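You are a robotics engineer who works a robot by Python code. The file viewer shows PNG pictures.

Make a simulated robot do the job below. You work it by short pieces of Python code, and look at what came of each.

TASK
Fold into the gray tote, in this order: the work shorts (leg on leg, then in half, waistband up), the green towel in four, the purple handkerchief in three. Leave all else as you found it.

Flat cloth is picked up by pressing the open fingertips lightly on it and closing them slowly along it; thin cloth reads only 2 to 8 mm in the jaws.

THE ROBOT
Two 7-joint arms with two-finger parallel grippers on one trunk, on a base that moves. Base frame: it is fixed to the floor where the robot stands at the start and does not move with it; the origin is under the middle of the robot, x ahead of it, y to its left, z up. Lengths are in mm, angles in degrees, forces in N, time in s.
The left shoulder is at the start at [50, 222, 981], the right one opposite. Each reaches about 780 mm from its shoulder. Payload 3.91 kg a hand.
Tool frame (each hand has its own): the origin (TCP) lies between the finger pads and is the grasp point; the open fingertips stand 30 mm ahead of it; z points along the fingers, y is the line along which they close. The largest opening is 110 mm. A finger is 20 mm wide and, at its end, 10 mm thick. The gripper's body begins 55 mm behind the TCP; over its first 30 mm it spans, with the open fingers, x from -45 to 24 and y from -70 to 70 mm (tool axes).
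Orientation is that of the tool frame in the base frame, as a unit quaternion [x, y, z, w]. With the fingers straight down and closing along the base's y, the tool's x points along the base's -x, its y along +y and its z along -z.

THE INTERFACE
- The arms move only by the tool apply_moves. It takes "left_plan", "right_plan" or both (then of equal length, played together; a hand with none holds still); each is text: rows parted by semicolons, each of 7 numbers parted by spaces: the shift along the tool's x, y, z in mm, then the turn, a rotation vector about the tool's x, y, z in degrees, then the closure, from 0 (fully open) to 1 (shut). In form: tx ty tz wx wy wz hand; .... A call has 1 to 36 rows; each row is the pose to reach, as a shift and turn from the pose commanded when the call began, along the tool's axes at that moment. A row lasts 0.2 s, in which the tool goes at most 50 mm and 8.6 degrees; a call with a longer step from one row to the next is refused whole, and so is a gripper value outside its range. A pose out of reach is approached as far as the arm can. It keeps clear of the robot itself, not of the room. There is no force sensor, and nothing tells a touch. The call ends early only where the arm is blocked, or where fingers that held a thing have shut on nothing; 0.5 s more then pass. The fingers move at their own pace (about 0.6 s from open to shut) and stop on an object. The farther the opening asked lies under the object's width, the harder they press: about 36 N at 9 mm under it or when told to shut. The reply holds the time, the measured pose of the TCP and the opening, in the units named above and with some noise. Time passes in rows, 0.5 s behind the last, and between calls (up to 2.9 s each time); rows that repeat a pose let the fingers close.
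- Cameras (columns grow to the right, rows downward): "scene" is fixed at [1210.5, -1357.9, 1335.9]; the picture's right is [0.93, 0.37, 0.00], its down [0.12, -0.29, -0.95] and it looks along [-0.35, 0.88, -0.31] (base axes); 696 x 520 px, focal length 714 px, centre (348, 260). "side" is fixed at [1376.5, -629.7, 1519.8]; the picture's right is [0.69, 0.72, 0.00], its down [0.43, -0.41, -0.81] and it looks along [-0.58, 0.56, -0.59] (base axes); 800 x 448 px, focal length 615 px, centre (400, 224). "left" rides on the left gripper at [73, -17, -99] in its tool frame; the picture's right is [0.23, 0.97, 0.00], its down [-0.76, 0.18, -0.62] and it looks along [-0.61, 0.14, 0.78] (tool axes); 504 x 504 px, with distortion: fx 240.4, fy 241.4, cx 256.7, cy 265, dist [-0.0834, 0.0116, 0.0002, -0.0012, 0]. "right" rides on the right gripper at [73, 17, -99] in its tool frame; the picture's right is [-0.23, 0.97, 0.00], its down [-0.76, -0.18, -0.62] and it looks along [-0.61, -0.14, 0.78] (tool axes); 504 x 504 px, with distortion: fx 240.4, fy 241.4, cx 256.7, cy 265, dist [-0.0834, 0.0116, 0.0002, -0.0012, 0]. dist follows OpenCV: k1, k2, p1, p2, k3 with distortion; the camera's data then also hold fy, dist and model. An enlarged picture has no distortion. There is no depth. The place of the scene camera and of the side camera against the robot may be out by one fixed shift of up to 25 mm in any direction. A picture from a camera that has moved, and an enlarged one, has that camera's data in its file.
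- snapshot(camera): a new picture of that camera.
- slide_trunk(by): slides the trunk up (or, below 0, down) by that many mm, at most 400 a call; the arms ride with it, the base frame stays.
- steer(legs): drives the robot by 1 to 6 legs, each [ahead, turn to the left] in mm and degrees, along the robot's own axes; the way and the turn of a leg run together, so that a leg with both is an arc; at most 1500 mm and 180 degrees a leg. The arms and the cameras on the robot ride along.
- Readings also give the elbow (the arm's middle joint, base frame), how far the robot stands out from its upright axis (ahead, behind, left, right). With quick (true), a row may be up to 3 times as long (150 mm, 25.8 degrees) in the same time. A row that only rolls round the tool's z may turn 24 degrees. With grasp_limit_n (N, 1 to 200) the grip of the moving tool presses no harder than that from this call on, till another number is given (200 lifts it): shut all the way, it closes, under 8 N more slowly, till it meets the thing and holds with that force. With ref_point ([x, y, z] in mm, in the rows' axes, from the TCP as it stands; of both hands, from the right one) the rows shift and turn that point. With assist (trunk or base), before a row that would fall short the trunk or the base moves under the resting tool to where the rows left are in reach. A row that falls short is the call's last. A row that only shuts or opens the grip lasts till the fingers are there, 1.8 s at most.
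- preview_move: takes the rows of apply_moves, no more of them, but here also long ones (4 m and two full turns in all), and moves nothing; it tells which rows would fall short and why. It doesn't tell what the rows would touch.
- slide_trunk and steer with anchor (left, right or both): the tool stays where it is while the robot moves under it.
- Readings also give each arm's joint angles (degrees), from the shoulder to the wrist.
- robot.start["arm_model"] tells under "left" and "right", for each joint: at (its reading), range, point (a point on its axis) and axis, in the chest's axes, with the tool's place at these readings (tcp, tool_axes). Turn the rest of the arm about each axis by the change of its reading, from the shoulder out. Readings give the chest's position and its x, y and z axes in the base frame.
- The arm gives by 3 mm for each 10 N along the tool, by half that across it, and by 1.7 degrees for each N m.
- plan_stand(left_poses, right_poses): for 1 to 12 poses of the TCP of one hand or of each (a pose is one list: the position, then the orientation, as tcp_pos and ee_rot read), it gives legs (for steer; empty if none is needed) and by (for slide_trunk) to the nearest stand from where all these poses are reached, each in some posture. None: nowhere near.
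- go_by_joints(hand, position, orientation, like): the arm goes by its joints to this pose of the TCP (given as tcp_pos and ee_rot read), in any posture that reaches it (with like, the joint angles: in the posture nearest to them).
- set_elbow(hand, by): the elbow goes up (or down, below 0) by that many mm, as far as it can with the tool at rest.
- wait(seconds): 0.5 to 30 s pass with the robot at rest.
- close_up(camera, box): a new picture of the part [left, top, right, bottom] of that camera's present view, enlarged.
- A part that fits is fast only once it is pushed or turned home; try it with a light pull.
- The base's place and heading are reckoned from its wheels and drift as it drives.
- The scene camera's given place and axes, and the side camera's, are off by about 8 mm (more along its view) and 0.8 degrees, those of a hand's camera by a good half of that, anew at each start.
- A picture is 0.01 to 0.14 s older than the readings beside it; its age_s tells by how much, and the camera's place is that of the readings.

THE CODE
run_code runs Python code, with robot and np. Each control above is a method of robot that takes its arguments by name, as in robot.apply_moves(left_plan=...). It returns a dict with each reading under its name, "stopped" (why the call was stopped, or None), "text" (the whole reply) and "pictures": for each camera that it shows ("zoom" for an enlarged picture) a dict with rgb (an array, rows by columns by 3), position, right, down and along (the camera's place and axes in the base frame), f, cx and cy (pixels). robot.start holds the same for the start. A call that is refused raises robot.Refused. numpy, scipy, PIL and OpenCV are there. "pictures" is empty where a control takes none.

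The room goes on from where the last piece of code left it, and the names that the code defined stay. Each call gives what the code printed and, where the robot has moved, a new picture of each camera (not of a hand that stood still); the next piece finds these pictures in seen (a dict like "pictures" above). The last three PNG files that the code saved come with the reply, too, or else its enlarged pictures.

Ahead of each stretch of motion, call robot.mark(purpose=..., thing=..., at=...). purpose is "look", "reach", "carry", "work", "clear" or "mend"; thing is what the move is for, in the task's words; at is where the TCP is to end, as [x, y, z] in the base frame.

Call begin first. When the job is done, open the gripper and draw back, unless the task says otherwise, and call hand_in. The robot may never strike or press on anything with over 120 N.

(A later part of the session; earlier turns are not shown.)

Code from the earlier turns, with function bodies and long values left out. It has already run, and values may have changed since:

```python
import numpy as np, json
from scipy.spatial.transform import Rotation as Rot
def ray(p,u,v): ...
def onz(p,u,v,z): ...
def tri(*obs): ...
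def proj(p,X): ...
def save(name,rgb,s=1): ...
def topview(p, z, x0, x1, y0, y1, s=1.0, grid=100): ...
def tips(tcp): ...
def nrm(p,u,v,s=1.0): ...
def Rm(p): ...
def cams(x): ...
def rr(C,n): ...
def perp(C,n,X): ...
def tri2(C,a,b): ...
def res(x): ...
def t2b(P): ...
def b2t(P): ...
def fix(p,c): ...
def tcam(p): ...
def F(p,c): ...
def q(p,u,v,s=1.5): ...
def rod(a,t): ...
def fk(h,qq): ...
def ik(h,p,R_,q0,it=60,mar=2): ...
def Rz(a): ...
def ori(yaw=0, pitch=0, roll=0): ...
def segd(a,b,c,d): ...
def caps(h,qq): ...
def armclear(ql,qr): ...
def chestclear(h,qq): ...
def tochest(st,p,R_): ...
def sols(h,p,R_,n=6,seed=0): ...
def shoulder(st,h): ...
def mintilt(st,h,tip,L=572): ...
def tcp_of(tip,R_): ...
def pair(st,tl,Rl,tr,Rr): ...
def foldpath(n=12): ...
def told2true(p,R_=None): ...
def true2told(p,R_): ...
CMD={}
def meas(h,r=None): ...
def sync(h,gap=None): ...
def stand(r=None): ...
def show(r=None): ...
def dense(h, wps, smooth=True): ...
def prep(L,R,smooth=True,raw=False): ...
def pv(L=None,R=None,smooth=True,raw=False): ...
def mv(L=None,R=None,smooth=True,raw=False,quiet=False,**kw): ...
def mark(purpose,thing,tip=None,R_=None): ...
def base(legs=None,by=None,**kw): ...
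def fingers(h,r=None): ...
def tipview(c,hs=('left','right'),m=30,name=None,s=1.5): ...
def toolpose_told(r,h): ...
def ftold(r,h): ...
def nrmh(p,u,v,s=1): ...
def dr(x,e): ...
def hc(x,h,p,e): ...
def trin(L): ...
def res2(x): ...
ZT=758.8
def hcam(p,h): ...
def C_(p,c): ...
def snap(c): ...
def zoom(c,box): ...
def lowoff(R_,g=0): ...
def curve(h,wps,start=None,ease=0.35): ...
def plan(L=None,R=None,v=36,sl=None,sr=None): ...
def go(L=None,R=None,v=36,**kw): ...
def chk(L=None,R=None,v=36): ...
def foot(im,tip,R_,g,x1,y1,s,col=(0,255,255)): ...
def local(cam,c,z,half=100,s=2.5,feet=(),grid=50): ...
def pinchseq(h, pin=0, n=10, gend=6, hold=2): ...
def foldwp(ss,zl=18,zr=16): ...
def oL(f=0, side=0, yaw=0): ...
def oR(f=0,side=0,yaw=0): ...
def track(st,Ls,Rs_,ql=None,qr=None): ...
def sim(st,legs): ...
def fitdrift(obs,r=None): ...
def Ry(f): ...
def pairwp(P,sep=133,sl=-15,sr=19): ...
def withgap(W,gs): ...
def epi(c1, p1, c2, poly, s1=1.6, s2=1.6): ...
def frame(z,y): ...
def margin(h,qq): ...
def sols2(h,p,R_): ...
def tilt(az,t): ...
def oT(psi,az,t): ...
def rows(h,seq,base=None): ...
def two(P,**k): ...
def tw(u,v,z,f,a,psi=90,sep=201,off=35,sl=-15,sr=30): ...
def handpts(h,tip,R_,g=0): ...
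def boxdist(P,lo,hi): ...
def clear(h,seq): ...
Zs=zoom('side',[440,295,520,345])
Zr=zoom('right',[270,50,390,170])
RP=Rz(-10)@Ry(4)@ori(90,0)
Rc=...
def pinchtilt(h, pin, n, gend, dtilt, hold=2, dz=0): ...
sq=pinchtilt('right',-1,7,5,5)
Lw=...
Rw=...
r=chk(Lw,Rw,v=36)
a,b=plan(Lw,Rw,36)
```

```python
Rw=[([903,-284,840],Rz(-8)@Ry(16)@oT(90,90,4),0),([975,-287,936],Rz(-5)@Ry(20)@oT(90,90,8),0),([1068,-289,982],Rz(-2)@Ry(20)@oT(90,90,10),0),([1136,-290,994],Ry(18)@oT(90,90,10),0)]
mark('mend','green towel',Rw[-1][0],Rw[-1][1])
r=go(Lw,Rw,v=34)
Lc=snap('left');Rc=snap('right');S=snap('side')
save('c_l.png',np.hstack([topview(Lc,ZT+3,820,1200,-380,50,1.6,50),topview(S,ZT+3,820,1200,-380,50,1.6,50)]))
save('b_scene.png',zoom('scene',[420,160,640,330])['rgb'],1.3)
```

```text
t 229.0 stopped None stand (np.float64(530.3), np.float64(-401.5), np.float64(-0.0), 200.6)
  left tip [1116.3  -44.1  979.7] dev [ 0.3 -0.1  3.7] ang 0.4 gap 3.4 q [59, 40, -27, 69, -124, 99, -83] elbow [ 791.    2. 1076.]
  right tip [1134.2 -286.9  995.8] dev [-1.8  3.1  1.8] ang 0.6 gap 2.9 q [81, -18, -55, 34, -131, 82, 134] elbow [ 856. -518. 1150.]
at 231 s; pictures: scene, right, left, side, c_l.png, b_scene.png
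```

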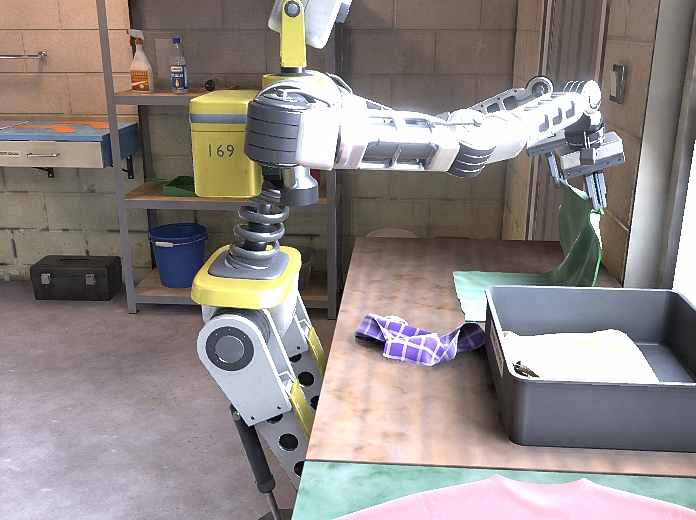

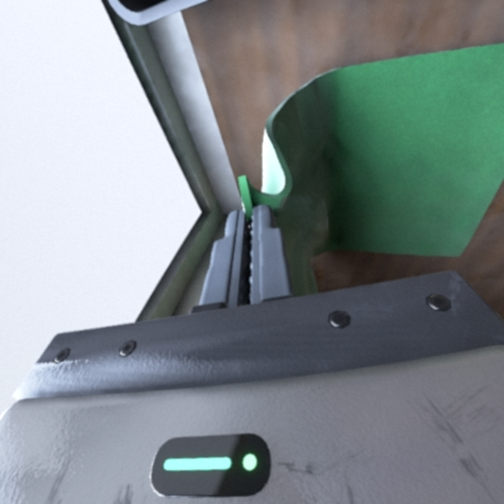

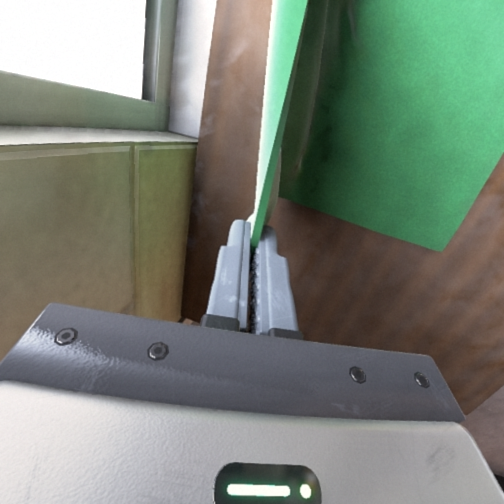

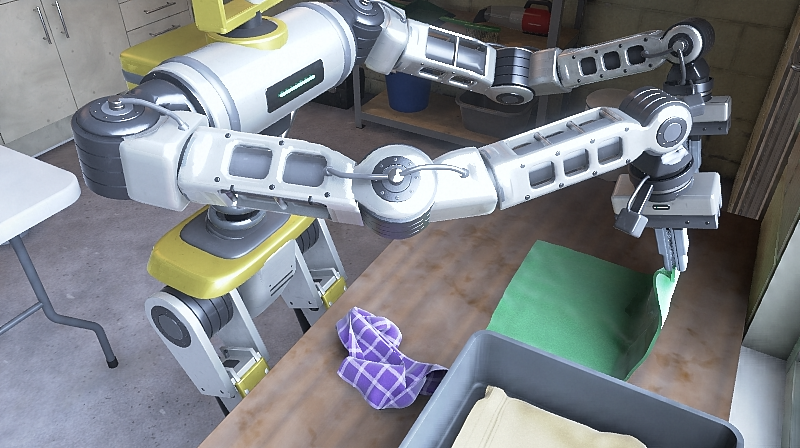

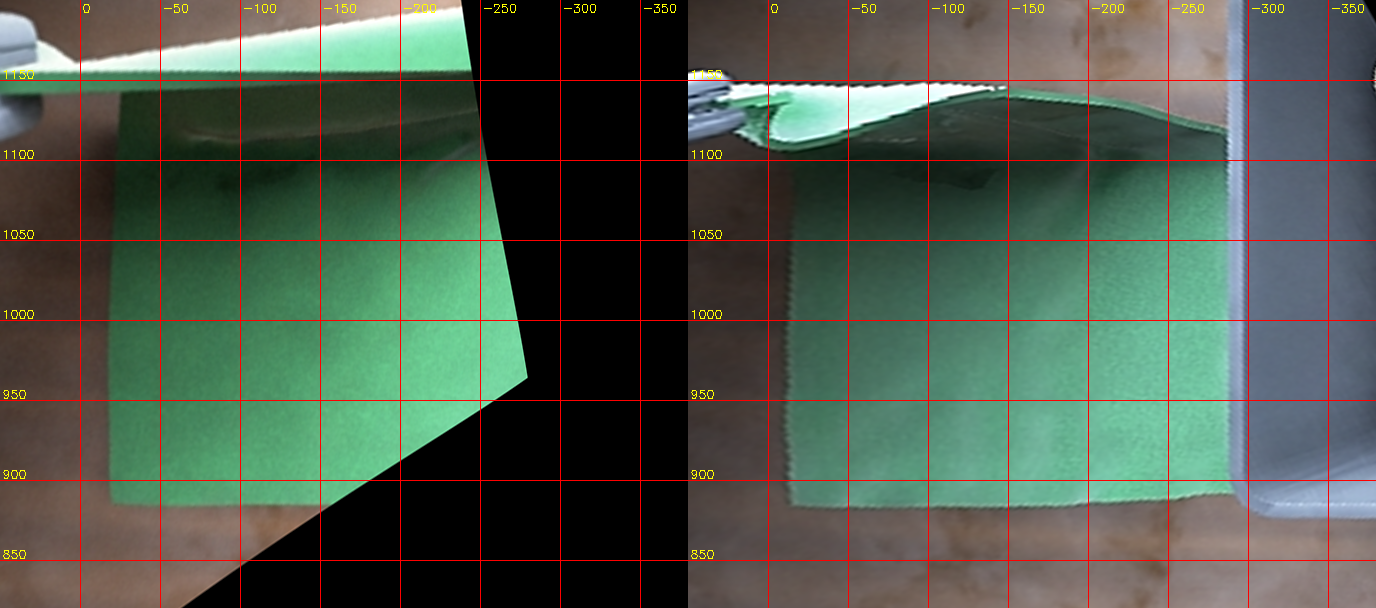

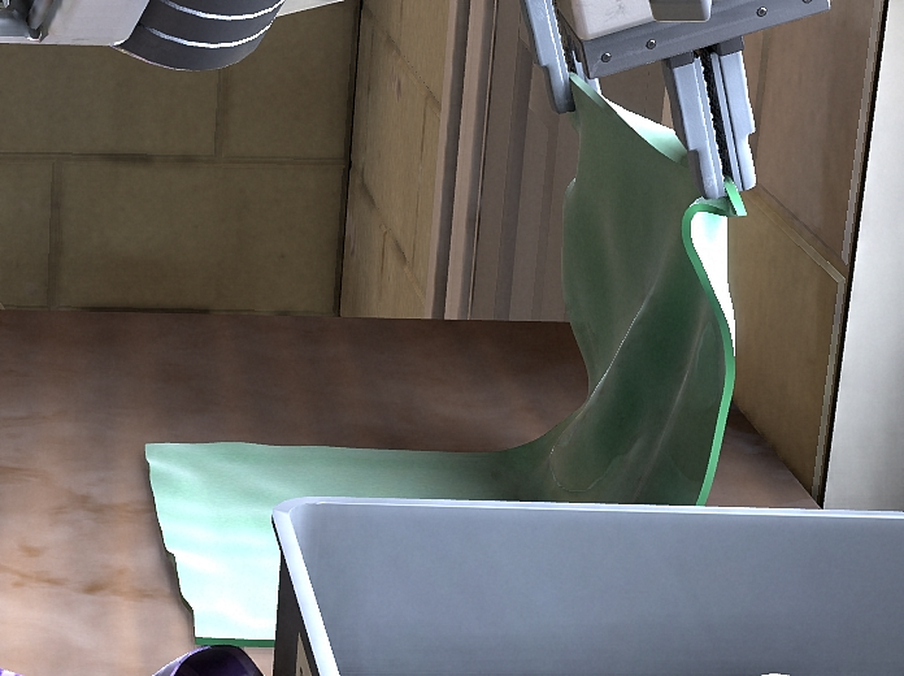

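```python
RLe=Ry(42)@oL(0,-2);RRe=Rz(2)@Ry(36)@oT(90,90,4)
Lw=[([1043,-43,930],Ry(24)@oL(0,-7),0),([972,-42,862],Ry(33)@oL(0,-5),0),([928,-41,806],Ry(39)@oL(0,-3),0),([909,-41,778],RLe,0)]
Rw=[([1058,-289,945],Ry(23)@oT(90,90,9),0),([977,-289,870],Ry(29)@oT(90,90,7),0),([926,-289,808],Rz(1)@Ry(34)@oT(90,90,5),0),([905,-289,777],RRe,0)]
r=chk(Lw,Rw,v=30);print(r['text'][:400])
a,b=plan(Lw,Rw,30);print(len(a),clear('left',a),clear('right',b),[round(np.linalg.norm(x[0]-y[0])) for x,y in zip(a,b)])
if 'short' not in r['text']:
    mark('work','green towel',Rw[-1][0],Rw[-1][1])
    r=go(Lw,Rw,v=30)
    Lc=snap('left');Rc=snap('right');S=snap('side')
    save('c_l.png',np.hstack([topview(S,ZT+8,820,1200,-380,50,1.6,50),topview(Rc,ZT+8,820,1200,-380,50,1.6,50)]))
    save('b_side.png',zoom('side',[450,200,700,400])['rgb'],1.4)
```

```text
left max step [33.   2.9] rows 11
right max step [35.9  2.1] rows 11
right hand would fall short: row 9, 10, 11 (row 9: joint 5, 7 at its end (1 is at the shoulder); short by 18.0 mm and 1.0 degrees; another posture of the arm reaches the last pose; with assist the robot looks for a place from which the rows are in reach)
right hand would fall short: row 9, 10, 11 (row 9: joint 5, 7 at its end (1 is at the shoulder); short by 18.0 mm and 1.0 degrees; another posture of the arm reaches the last pose; with assist the robot looks for a place from which the rows are in reach)
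11 (np.float64(125.1), np.float64(771.0)) (np.float64(48.9), np.float64(770.6)) [247, 247, 247, 247, 247, 247, 247, 248, 248, 248, 248]
at 231 s; pictures: scene, side
```

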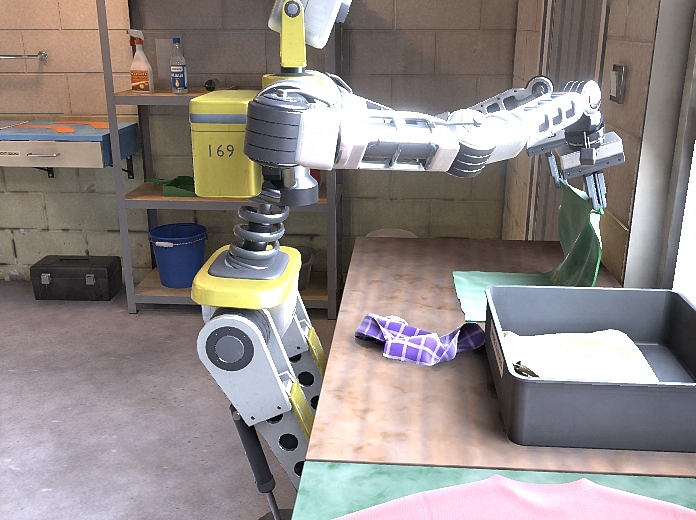

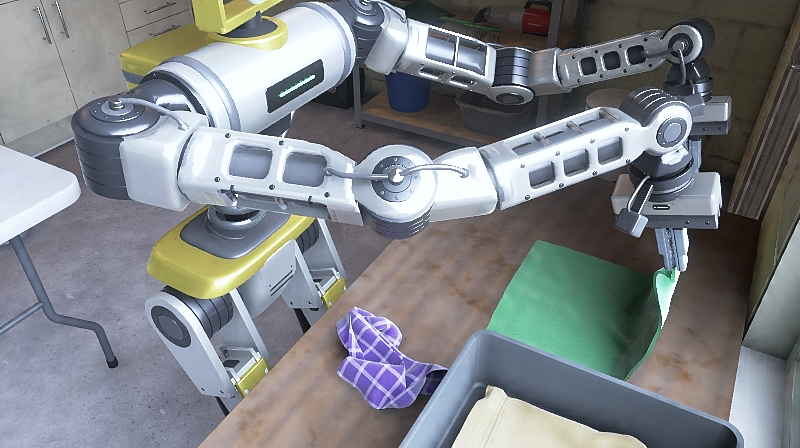

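```python
def RwV(fe,se,pe):
    return [([1058,-289,945],Ry(18+(fe-18)*.3)@oT(90+(pe-90)*.3,90,10+(se-10)*.3),0),([977,-289,870],Ry(18+(fe-18)*.6)@oT(90+(pe-90)*.6,90,10+(se-10)*.6),0),([926,-289,808],Ry(18+(fe-18)*.85)@oT(90+(pe-90)*.85,90,10+(se-10)*.85),0),([905,-289,776],Ry(fe)@oT(pe,90,se),0)]
for fe,se,pe in[(30,14,90),(24,12,90),(18,10,90),(12,8,90),(30,20,90)]:
    Rw=RwV(fe,se,pe);r=chk(Lw,Rw,v=30);a,b=plan(Lw,Rw,30);print(fe,se,pe,r['text'][:130].replace('\n',' | '),clear('right',b))
```

```text
left max step [33.   2.9] rows 11
right max step [35.6  1.3] rows 11
right hand would fall short: row 11 (row 11: joint 5, 7 at its end (1 is at the shoulder); short by 23.0 mm and 2.0 degrees; another posture of the arm reaches the last pose; with assist the robot looks for a place from which the rows are in reach)
30 14 90 right hand would fall short: row 11 (row 11: joint 5, 7 at its end (1 is at the shoulder); short by 23.0 mm and 2.0 degrees; anoth (np.float64(32.3), np.float64(768.9))
left max step [33.   2.9] rows 11
right max step [35.3  0.6] rows 11
every row is in reach
24 12 90 every row is in reach (np.float64(30.6), np.float64(770.0))
left max step [33.   2.9] rows 11
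right max step [35.  0.] rows 11
every row is in reach
18 10 90 every row is in reach (np.float64(27.2), np.float64(771.3))
left max step [33.   2.9] rows 11
right max step [34.7  0.6] rows 11
every row is in reach
12 8 90 every row is in reach (np.float64(24.3), np.float64(772.6))
left max step [33.   2.9] rows 11
right max step [35.7  1.6] rows 11
right hand would fall short: row 11 (row 11: joint 5, 7 at its end (1 is at the shoulder); short by 19.0 mm and 1.0 degrees; another posture of the arm reaches the last pose; with assist the robot looks for a place from which the rows are in reach)
30 20 90 right hand would fall short: row 11 (row 11: joint 5, 7 at its end (1 is at the shoulder); short by 19.0 mm and 1.0 degrees; anoth (np.float64(21.9), np.float64(768.0))
at 231 s; pictures: scene, side
```

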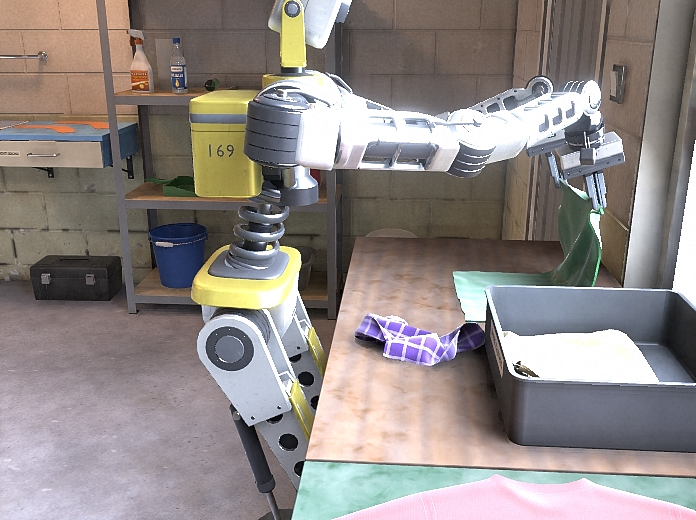

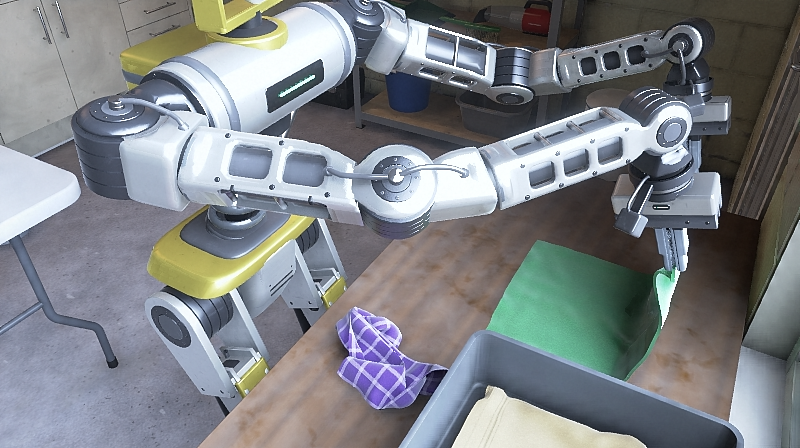

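```python
Rw=RwV(20,10,90)
mark('work','green towel',Rw[-1][0],Rw[-1][1])
r=go(Lw,Rw,v=30)
Lc=snap('left');Rc=snap('right');S=snap('side')
save('c_l.png',np.hstack([topview(S,ZT+8,820,1200,-380,50,1.6,50),topview(Rc,ZT+8,820,1200,-380,50,1.6,50)]))
save('b_side.png',zoom('side',[450,200,700,400])['rgb'],1.4)
```

```text
t 233.2 stopped None stand (np.float64(530.3), np.float64(-401.5), np.float64(-0.0), 199.9)
  left tip [910.2 -41.8 779.7] dev [ 1.2 -0.8  1.7] ang 0.3 gap 3.4 q [-32, 47, 5, 118, -153, 41, -65] elbow [ 489.   39. 1000.]
  right tip [ 905.  -285.9  777.7] dev [0.  3.1 1.7] ang 0.3 gap 2.9 q [42, 1, -80, 91, -156, 84, 171] elbow [ 781. -608.  962.]
at 233 s; pictures: scene, right, left, side, c_l.png, b_side.png
```

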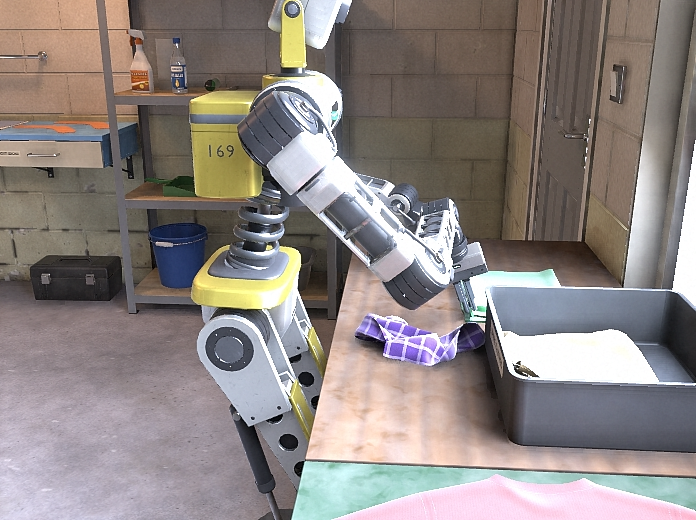

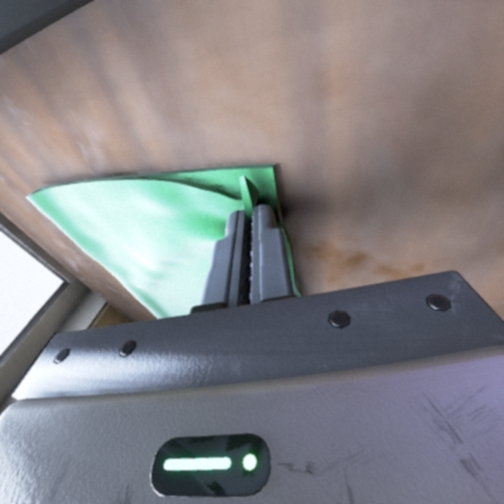

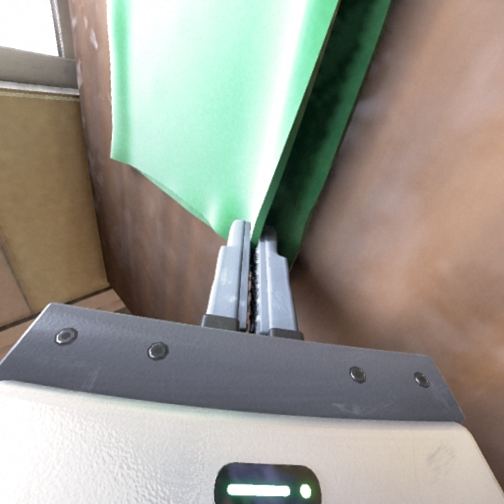

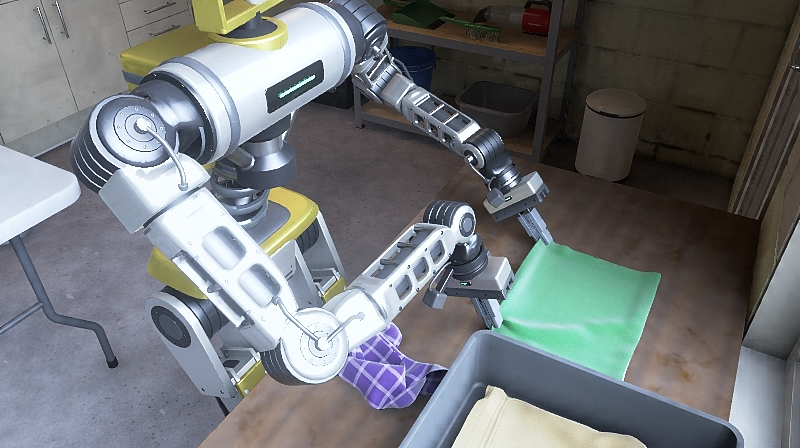

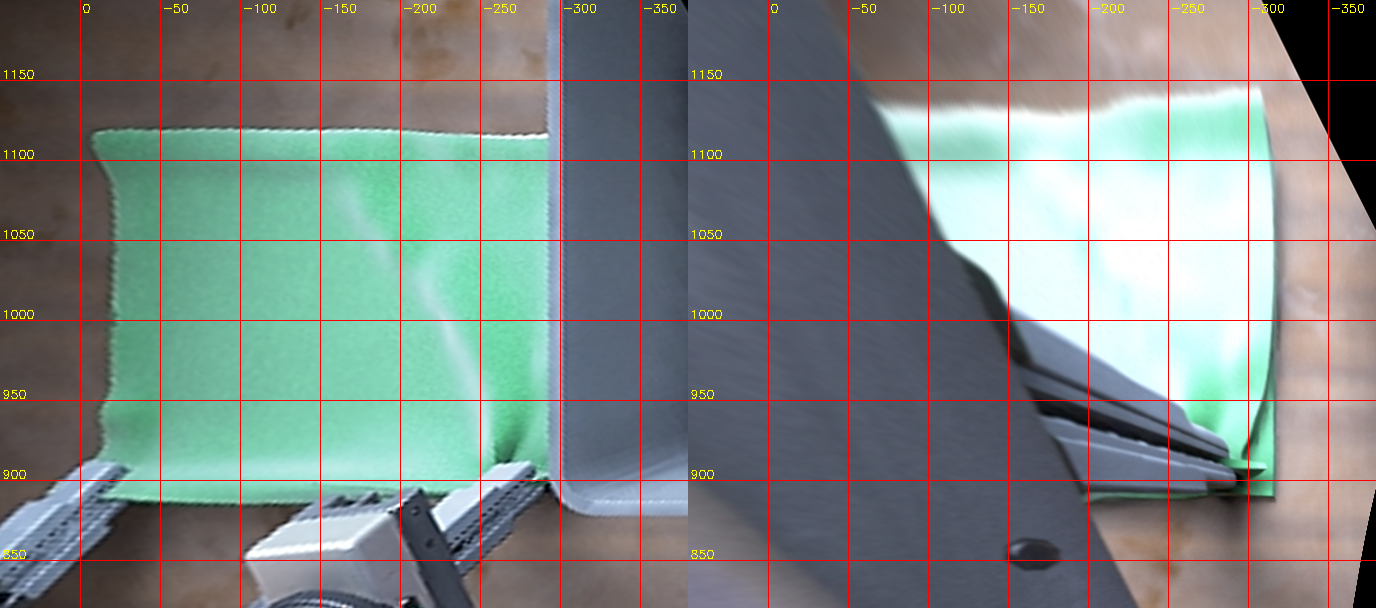

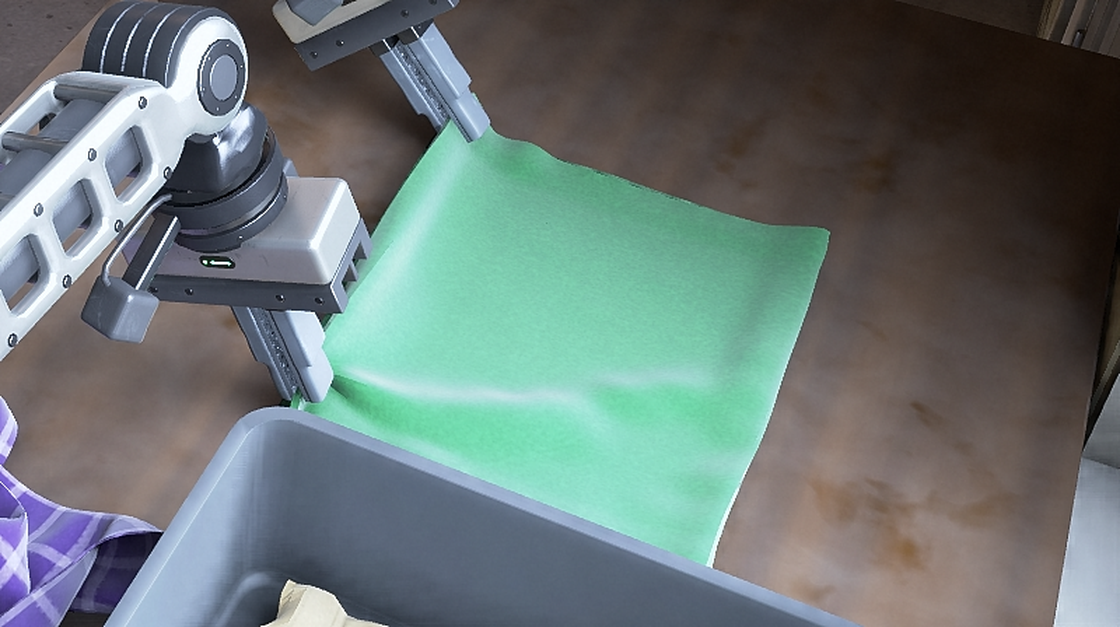

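```python
def oE(yaw,f,side): return Ry(f)@Rot.from_euler('x',side,degrees=True).as_matrix()@ori(yaw,0)
P0,R0,_=CMD['left']
Lrel=[(P0-R0[:,1]*6.5,R0,16),(P0-R0[:,1]*7.5+[-28,0,2],R0,18)]
P0r,R0r,_=CMD['right']
Rrel=[(P0r+[-3,0,1],R0r,20),(P0r+[-10,0,12],R0r,30)]
a1,b1=plan(Lrel,Rrel,14)
res={}
for fl,fr in[(-4,20),(0,24),(-10,14)]:
    RLp=oE(0,fl,6.5);RRp=oE(180,fr,6.5)
    Lw=[([885,-55,830],Ry(32)@ori(78,0),36),([1010,-170,868],Ry(12)@ori(35,0),48),([1090,-297,815],RLp,50)]
    Rw=[([895,-292,825],Ry(20)@oT(110,90,9),42),([905,-297,830],Ry(fr)@oT(150,90,8),48),([903,-298,815],RRp,50)]
    a2,b2=plan(Lw,Rw,40,a1[-1],b1[-1])
    a3,b3=plan([([1090,-300,761],RLp,50)],[([920,-300,761],RRp,50)],30,a2[-1],b2[-1])
    r=pv(a1+a2+a3,b1+b2+b3,raw=True);print(fl,fr,r['text'][:400],clear('left',a2+a3),clear('right',b2+b3))
    res[(fl,fr)]=(a2,b2)
```

```text
left max step [38.2  8.2] rows 21
right max step [28.3  7.2] rows 21
every row is in reach
-4 20 every row is in reach (np.float64(10.4), np.float64(756.3)) (np.float64(12.5), np.float64(753.9))
left max step [37.8  8.1] rows 21
right max step [28.3  7.3] rows 21
every row is in reach
0 24 every row is in reach (np.float64(10.4), np.float64(757.0)) (np.float64(14.0), np.float64(753.3))
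left max step [37.2  7.9] rows 22
right max step [28.3  6.7] rows 22
left hand would fall short: row 21, 22 (row 21: the arm is stretched; short by 23.0 mm and 0.0 degrees; the last pose is in reach with the trunk moved by -100.0 mm; with assist the robot looks for a place from which the rows are in reach)
-10 14 left hand would fall short: row 21, 22 (row 21: the arm is stretched; short by 23.0 mm and 0.0 degrees; the last pose is in reach with the trunk moved by -100.0 mm; with assist the robot looks for a place from which the rows are in reach) (np.float64(10.4), np.float64(755.4)) (np.float64(10.4), np.float64(754.7))
at 233 s; pictures: scene, side
```

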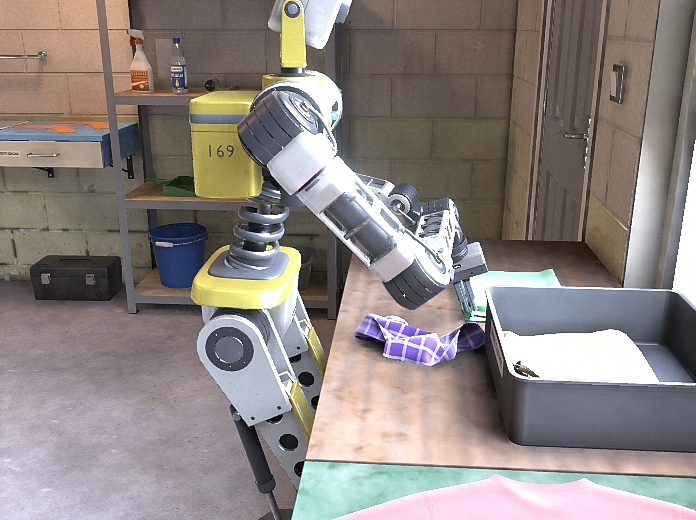

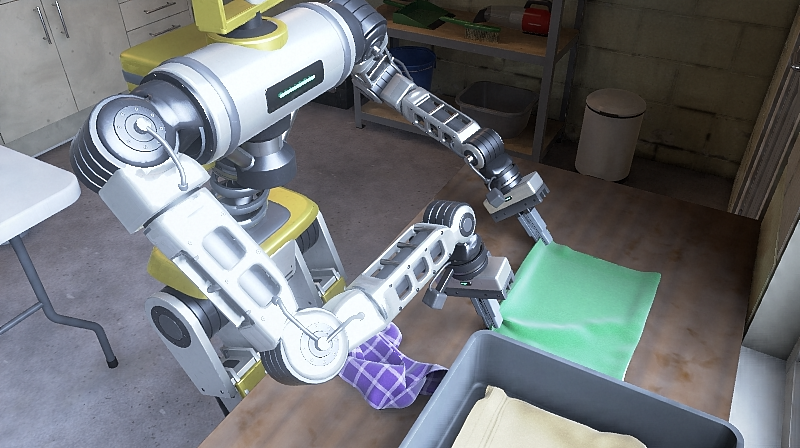

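```python
def tp(u,v,z,yaw,f=0,sl=-4,sr=20,sep=170,side=0):
    # towel pair: centre (u,v,z); yaw 0 = hands along u (left far); yaw 90 = hands along v (left on the left)
    M=Rz(yaw);c=np.array([u,v,z],float);e=M@[sep/2,0,0]
    X=Rot.from_euler('x',side,degrees=True).as_matrix()
    return (c+e,Ry(f)@M@Ry(sl)@X@ori(0,0),0),(c-e,Ry(f)@M@Ry(sr)@X@ori(180,0),0)
def tps(P):
    W=[tp(*p) for p in P];return [w[0] for w in W],[w[1] for w in W]
chain=[(1005,-280,762,0,0,-4,20,170,6.5),(1003,-255,850,0,2,-5,19),(995,-240,980,10,6,-8,17),(985,-270,1100,40,10,-12,14),(975,-380,1175,75,12,-14,13),(972,-520,1170,90,12,-15,12),(975,-562,1080,90,12,-15,12),(1030,-562,1050,90,14,-15,12),(1090,-562,1005,90,17,-15,12),(1140,-562,925,90,20,-15,12),(1080,-562,885,90,18,-15,12),(1015,-562,812,90,14,-15,12)]
Lc_,Rc_=tps(chain)
a2,b2=res[(-4,20)]
A=a1[1::3]+a2[1::3]+[list(x) for x in Lc_];B=b1[1::3]+b2[1::3]+[list(x) for x in Rc_]
r=pv(A,B,raw=True);print(len(A),r['text'][:700])
print(clear('left',Lc_),clear('right',Rc_))
```

```text
left max step [139.1  35.5] rows 18
right max step [162.5  35.5] rows 18
every row is in reach
18 every row is in reach
(np.float64(9.0), np.float64(760.2)) (np.float64(8.2), np.float64(757.5))
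at 233 s; pictures: scene, side
```

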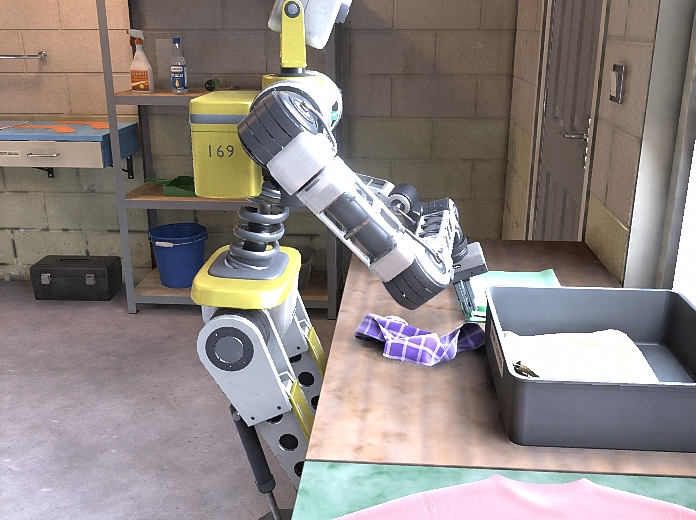

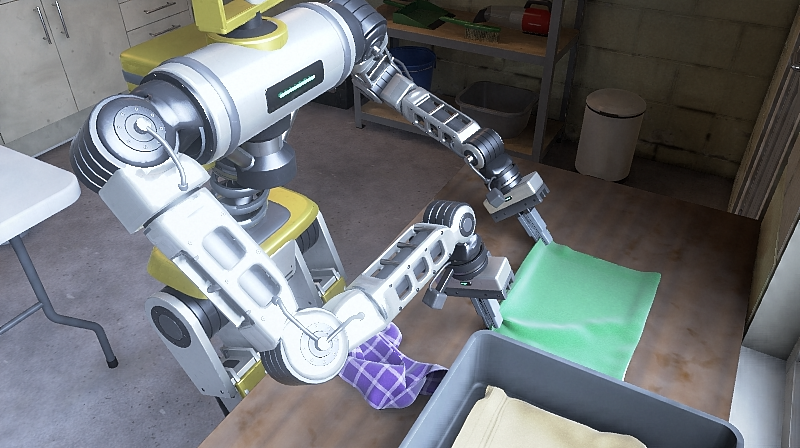

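```python
a2,b2=res[(-4,20)]
mark('clear','green towel',a1[-1][0],a1[-1][1])
mv(a1,b1,raw=True,quiet=True)
mark('reach','green towel',a2[-1][0],a2[-1][1])
r=mv(a2,b2,raw=True)
Lc=snap('left');Rc=snap('right');S=snap('side')
save('c_l.png',np.hstack([topview(Lc,ZT+7,850,1170,-370,-170,2.6,50),topview(Rc,ZT+7,850,1170,-370,-170,2.6,50)]))
save('b_top.png',topview(S,ZT+8,820,1200,-380,50,2,50))
```

```text
t 237.9 stopped None stand (np.float64(530.3), np.float64(-401.5), np.float64(-0.0), 199.7)
  left tip [1091.9 -296.4  816.5] dev [1.9 0.6 1.5] ang 0.1 gap 48.5 q [65, 2, -60, 39, -131, 94, -149] elbow [ 853. -187. 1063.]
  right tip [ 902.2 -296.3  815.4] dev [-0.8  1.7  0.4] ang 0.2 gap 50.6 q [65, 1, -98, 96, -136, 82, 99] elbow [ 849. -608. 1054.]
at 238 s; pictures: scene, right, left, side, c_l.png, b_top.png
```

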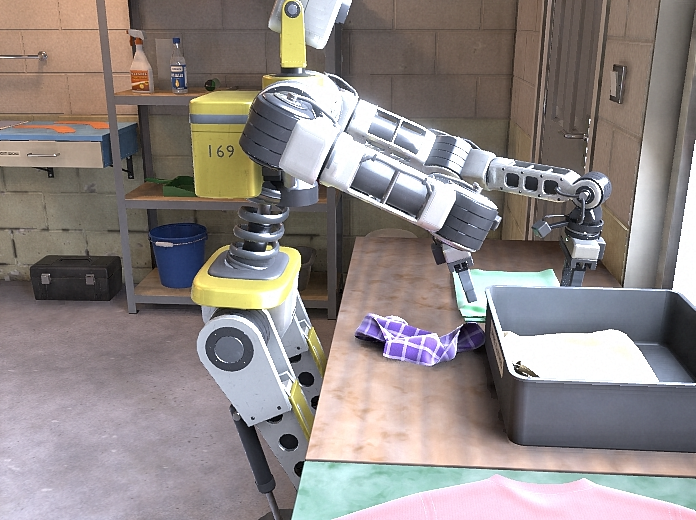

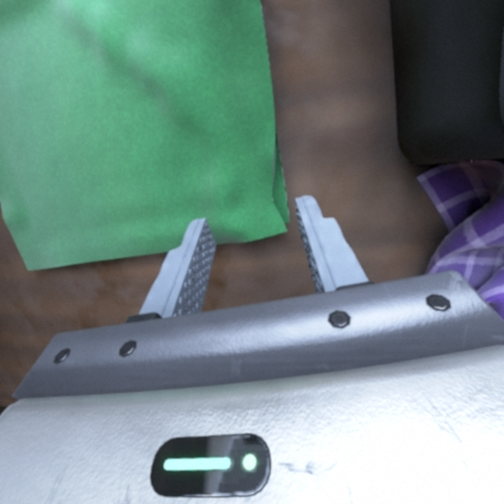

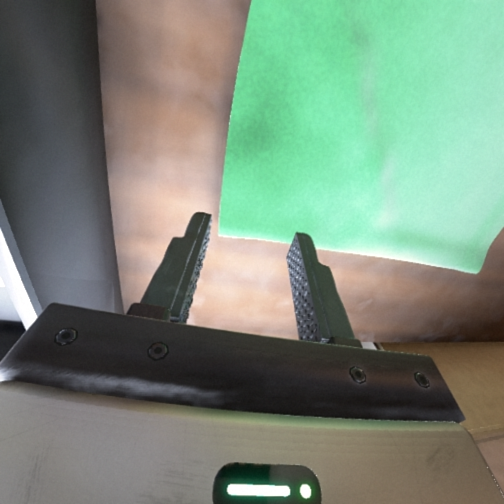

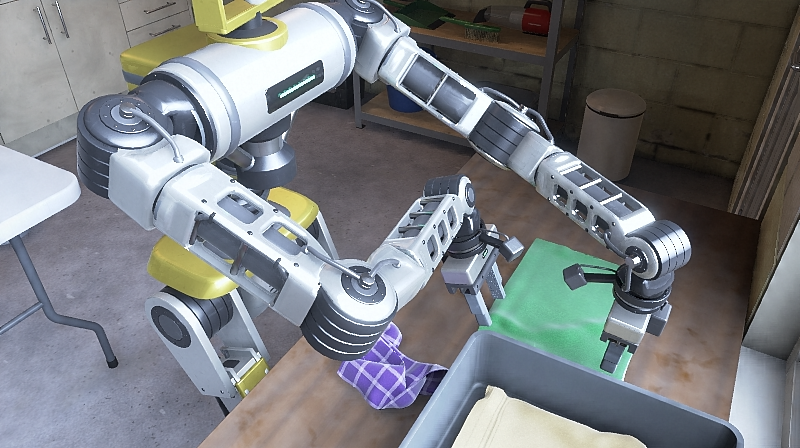

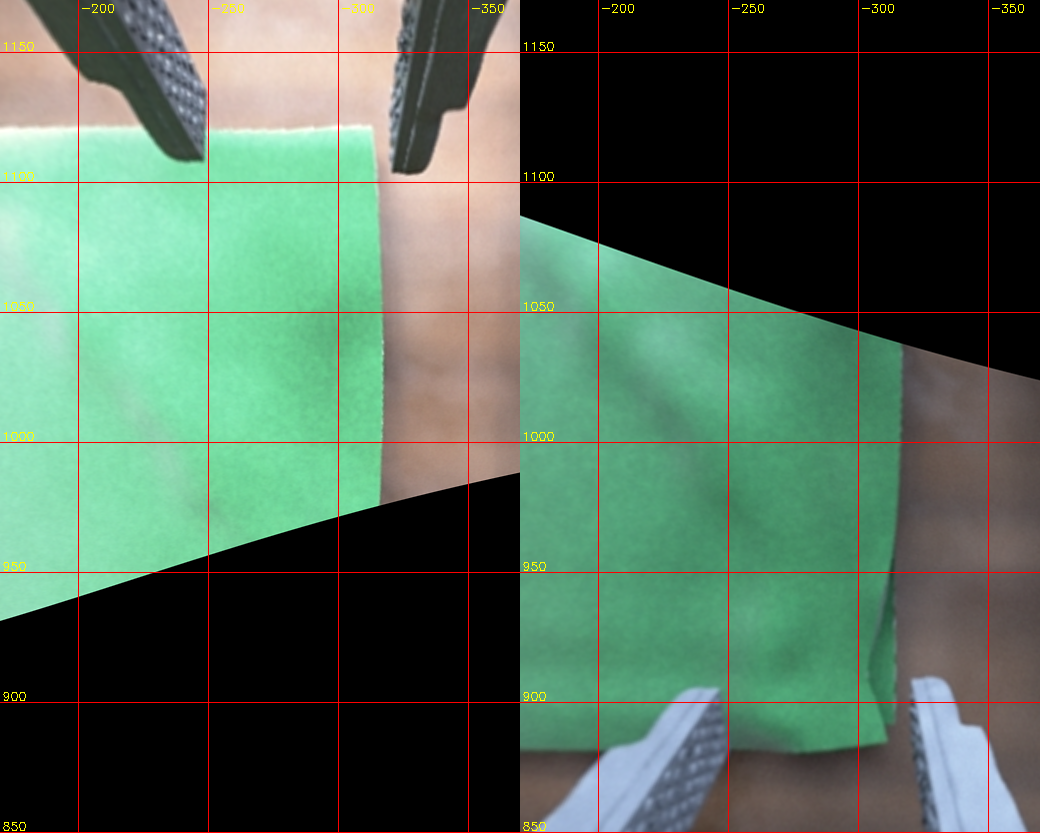

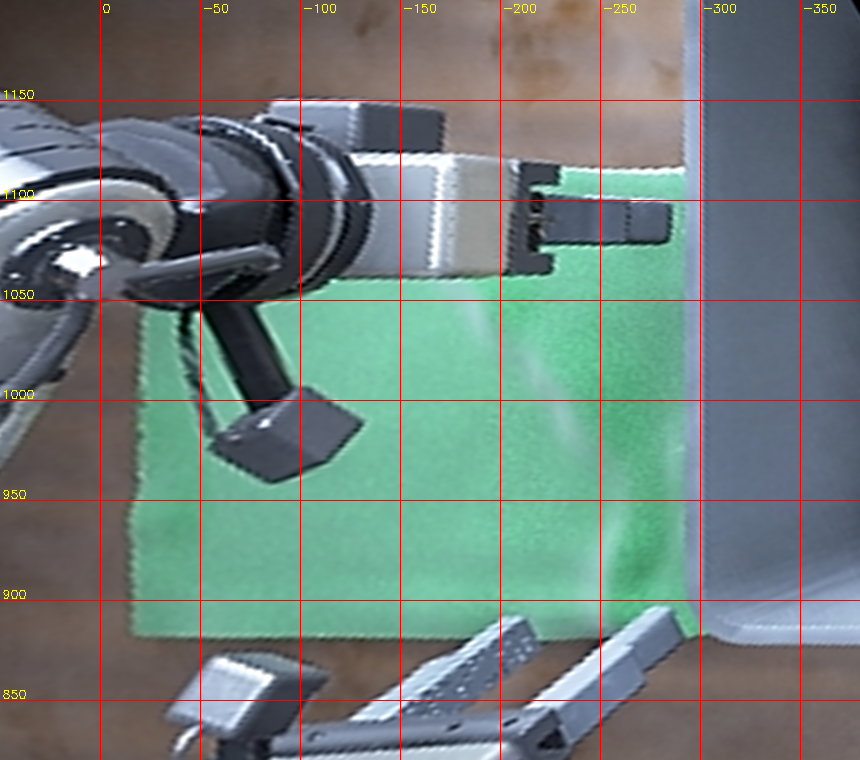

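```python
RLp=oE(0,-4,6.5);RRp=oE(180,17,6.5)
Lw=[([1085,-301,760.0],RLp,50)];Rw=[([921,-299.5,761.5],RRp,50)]
r=chk(Lw,Rw,v=16);a,b=plan(Lw,Rw,16);print(clear('left',a),clear('right',b))
if 'short' not in r['text']:
    mark('reach','green towel',Rw[-1][0],RRp)
    r=go(Lw,Rw,v=16)
    save('e2.png',np.hstack([zoom('left',[120,110,390,330])['rgb'],zoom('right',[120,110,390,330])['rgb']]),1.3)
    sl_=pinchtilt('left',1,6,10,5);sr_=pinchtilt('right',-1,6,10,5)
    print(clear('left',sl_),clear('right',sr_))
```

```text
left max step [15.8  0. ] rows 4
right max step [16.2  0.9] rows 4
every row is in reach
(np.float64(9.4), np.float64(755.3)) (np.float64(10.9), np.float64(754.8))
t 239.0 stopped None stand (np.float64(530.2), np.float64(-401.6), np.float64(-0.0), 200.1)
  left tip [1086.5 -300.1  764.2] dev [1.5 0.9 4.2] ang 0.3 gap 48.2 q [62, -2, -62, 28, -132, 85, -152] elbow [ 847. -210. 1052.]
  right tip [ 918.4 -298.2  766.5] dev [-2.6  1.3  5. ] ang 0.1 gap 50.9 q [61, 0, -99, 85, -136, 74, 93] elbow [ 838. -604. 1035.]
(np.float64(11.1), np.float64(755.1)) (np.float64(12.6), np.float64(754.5))
at 239 s; pictures: scene, right, left, side, e2.png
```

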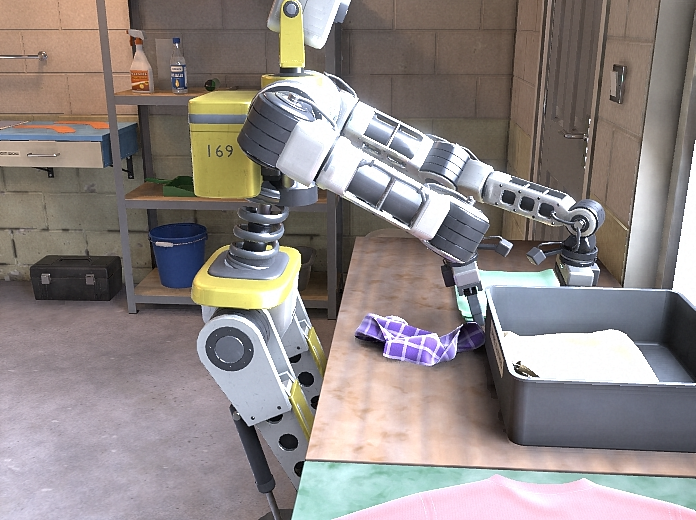

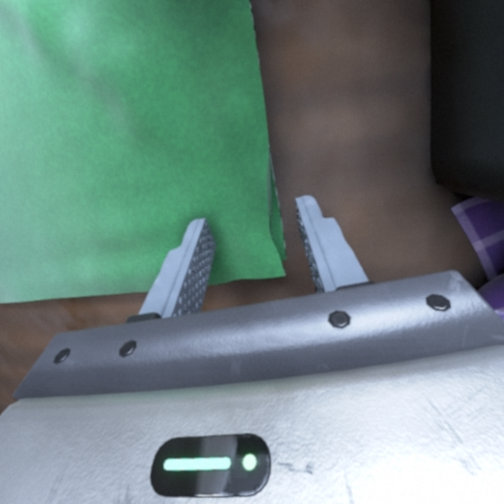

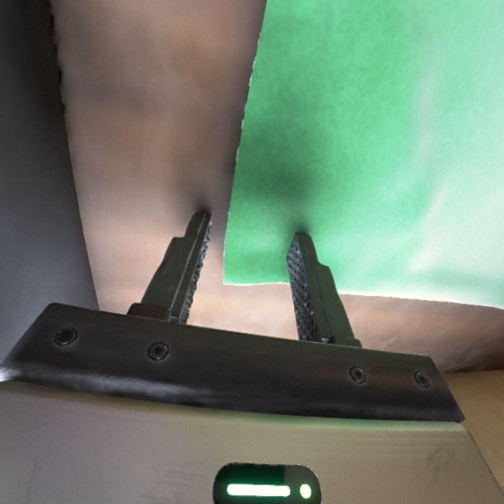

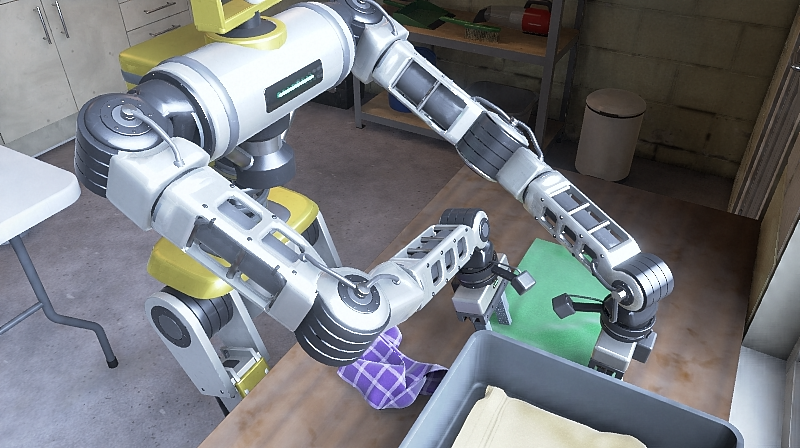

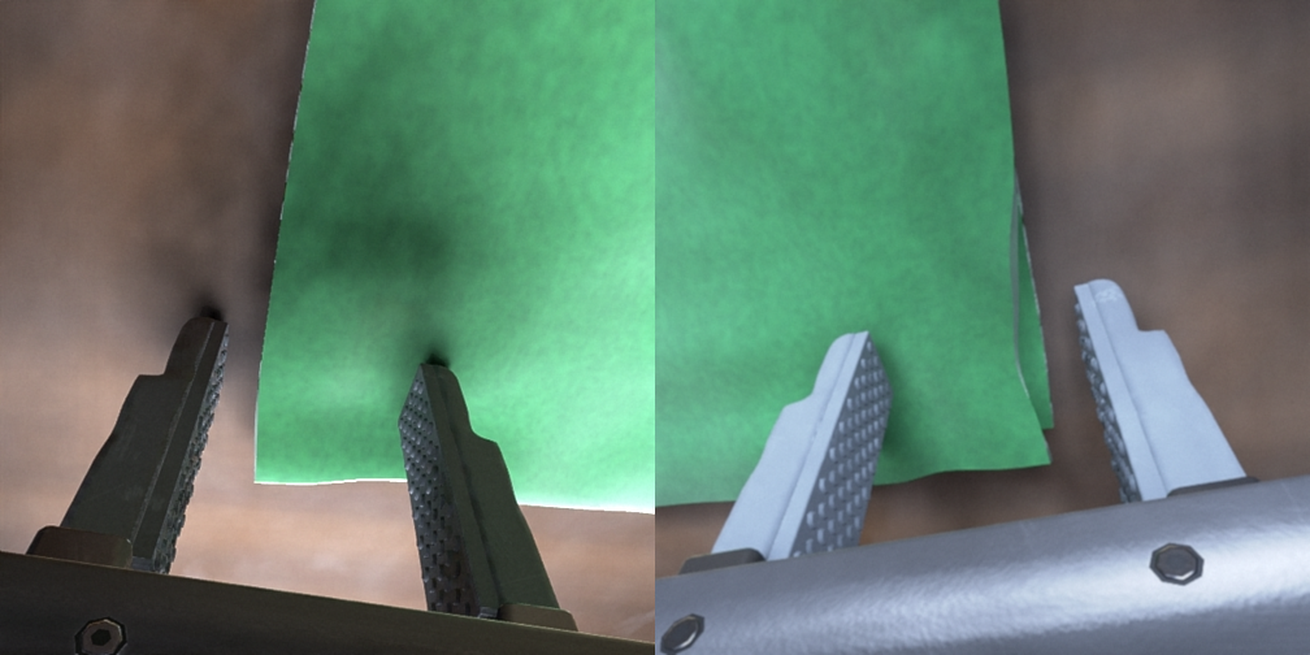

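```python
r=pv(sl_,sr_,raw=True)
if 'short' not in r['text']:
    mark('reach','green towel',sr_[-1][0],sr_[-1][1])
    r=mv(sl_,sr_,raw=True)
    save('e2.png',np.hstack([zoom('left',[120,110,390,330])['rgb'],zoom('right',[120,110,390,330])['rgb']]),1.3)
```

```text
left max step [3.7 1.4] rows 8
right max step [3.7 1.4] rows 8
every row is in reach
t 241.3 stopped None stand (np.float64(530.3), np.float64(-401.5), np.float64(-0.0), 199.7)
  left tip [1087.3 -281.4  766.1] dev [ 2.2 -0.4  4.3] ang 0.4 gap 7.4 q [63, -2, -65, 28, -134, 86, -151] elbow [ 848. -210. 1054.]
  right tip [ 919.7 -278.1  767.4] dev [-0.8  1.5  4.1] ang 0.6 gap 10.1 q [60, 0, -98, 85, -137, 69, 92] elbow [ 836. -606. 1030.]
at 241 s; pictures: scene, right, left, side, e2.png
```

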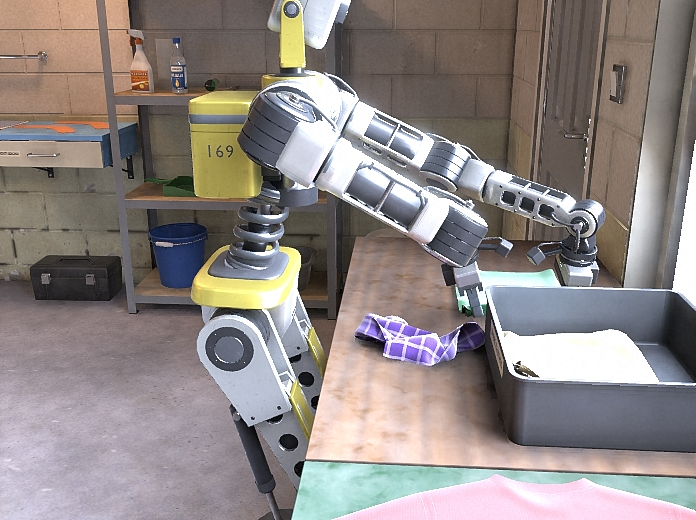

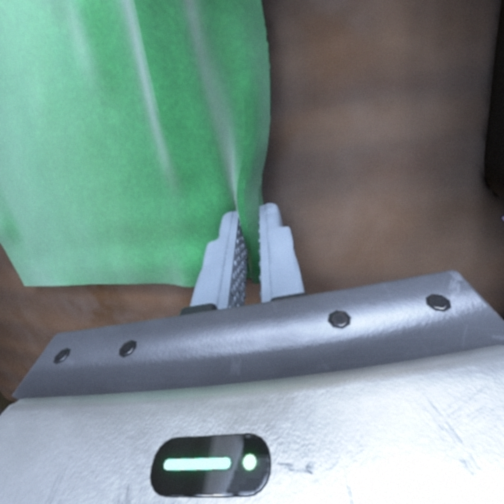

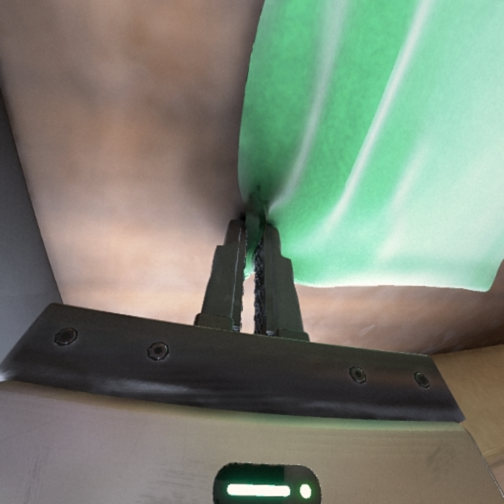

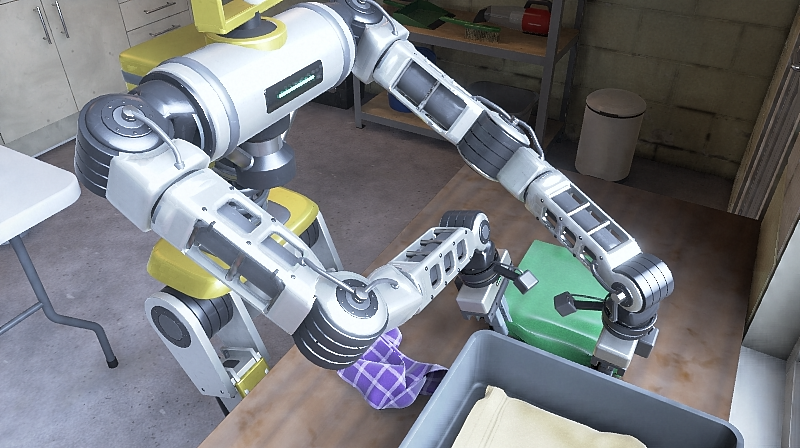

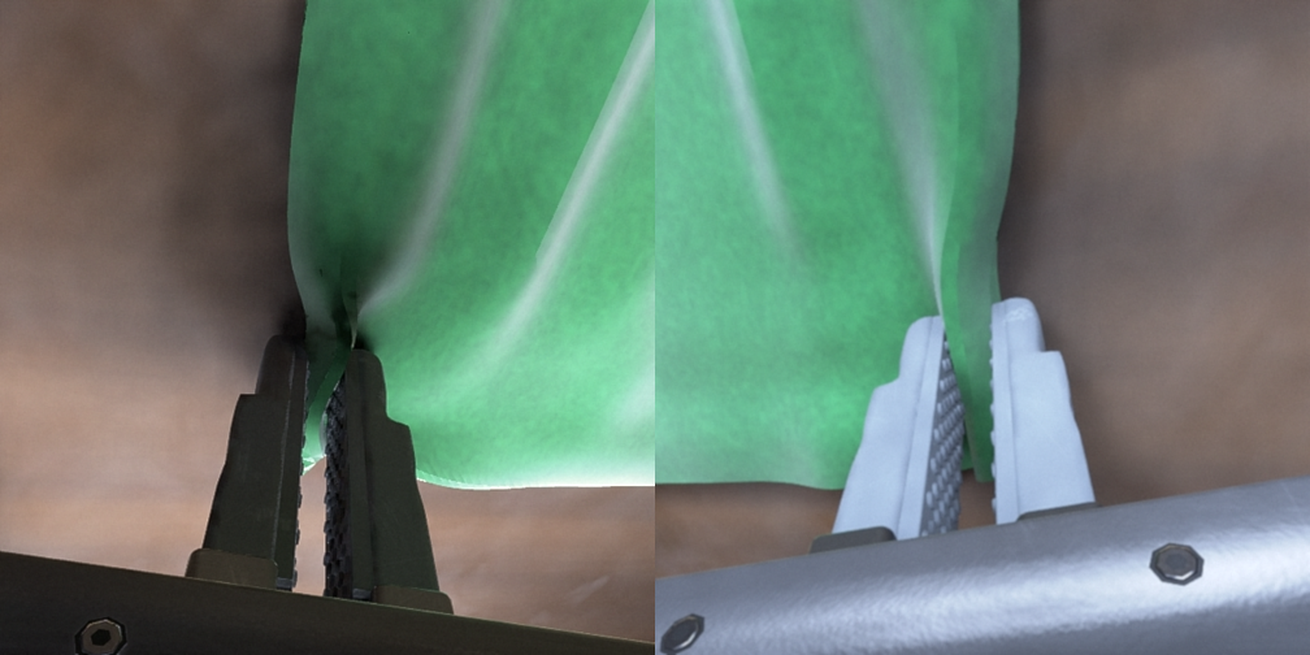

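```python
Lw,Rw=tps([(1003,-272,810,0,0,-4,17,164,8),(1002,-250,890,0,2,-5,17,164,0)])
r=chk(Lw,Rw,v=26);a,b=plan(Lw,Rw,26);print(clear('left',a),clear('right',b))
if 'short' not in r['text']:
    mark('carry','green towel',Rw[-1][0],Rw[-1][1])
    r=go(Lw,Rw,v=26)
    save('e1.png',zoom('scene',[420,200,620,340])['rgb'],1.4)
    save('e2.png',zoom('side',[450,220,680,400])['rgb'],1.4)
```

```text
left max step [26.3  2.5] rows 6
right max step [25.9  2.5] rows 6
every row is in reach
(np.float64(26.3), np.float64(776.6)) (np.float64(29.8), np.float64(775.7))
t 243.0 stopped None stand (np.float64(530.3), np.float64(-401.5), np.float64(-0.0), 200.4)
  left tip [1085.7 -248.9  892. ] dev [1.7 1.1 2. ] ang 0.2 gap 6.0 q [65, 17, -54, 60, -123, 103, -147] elbow [ 847. -109. 1071.]
  right tip [ 919.  -249.1  890.5] dev [-1.   0.9  0.5] ang 0.4 gap 8.9 q [73, -13, -90, 82, -126, 93, 94] elbow [ 852. -539. 1097.]
at 243 s; pictures: scene, right, left, side, e1.png, e2.png
```

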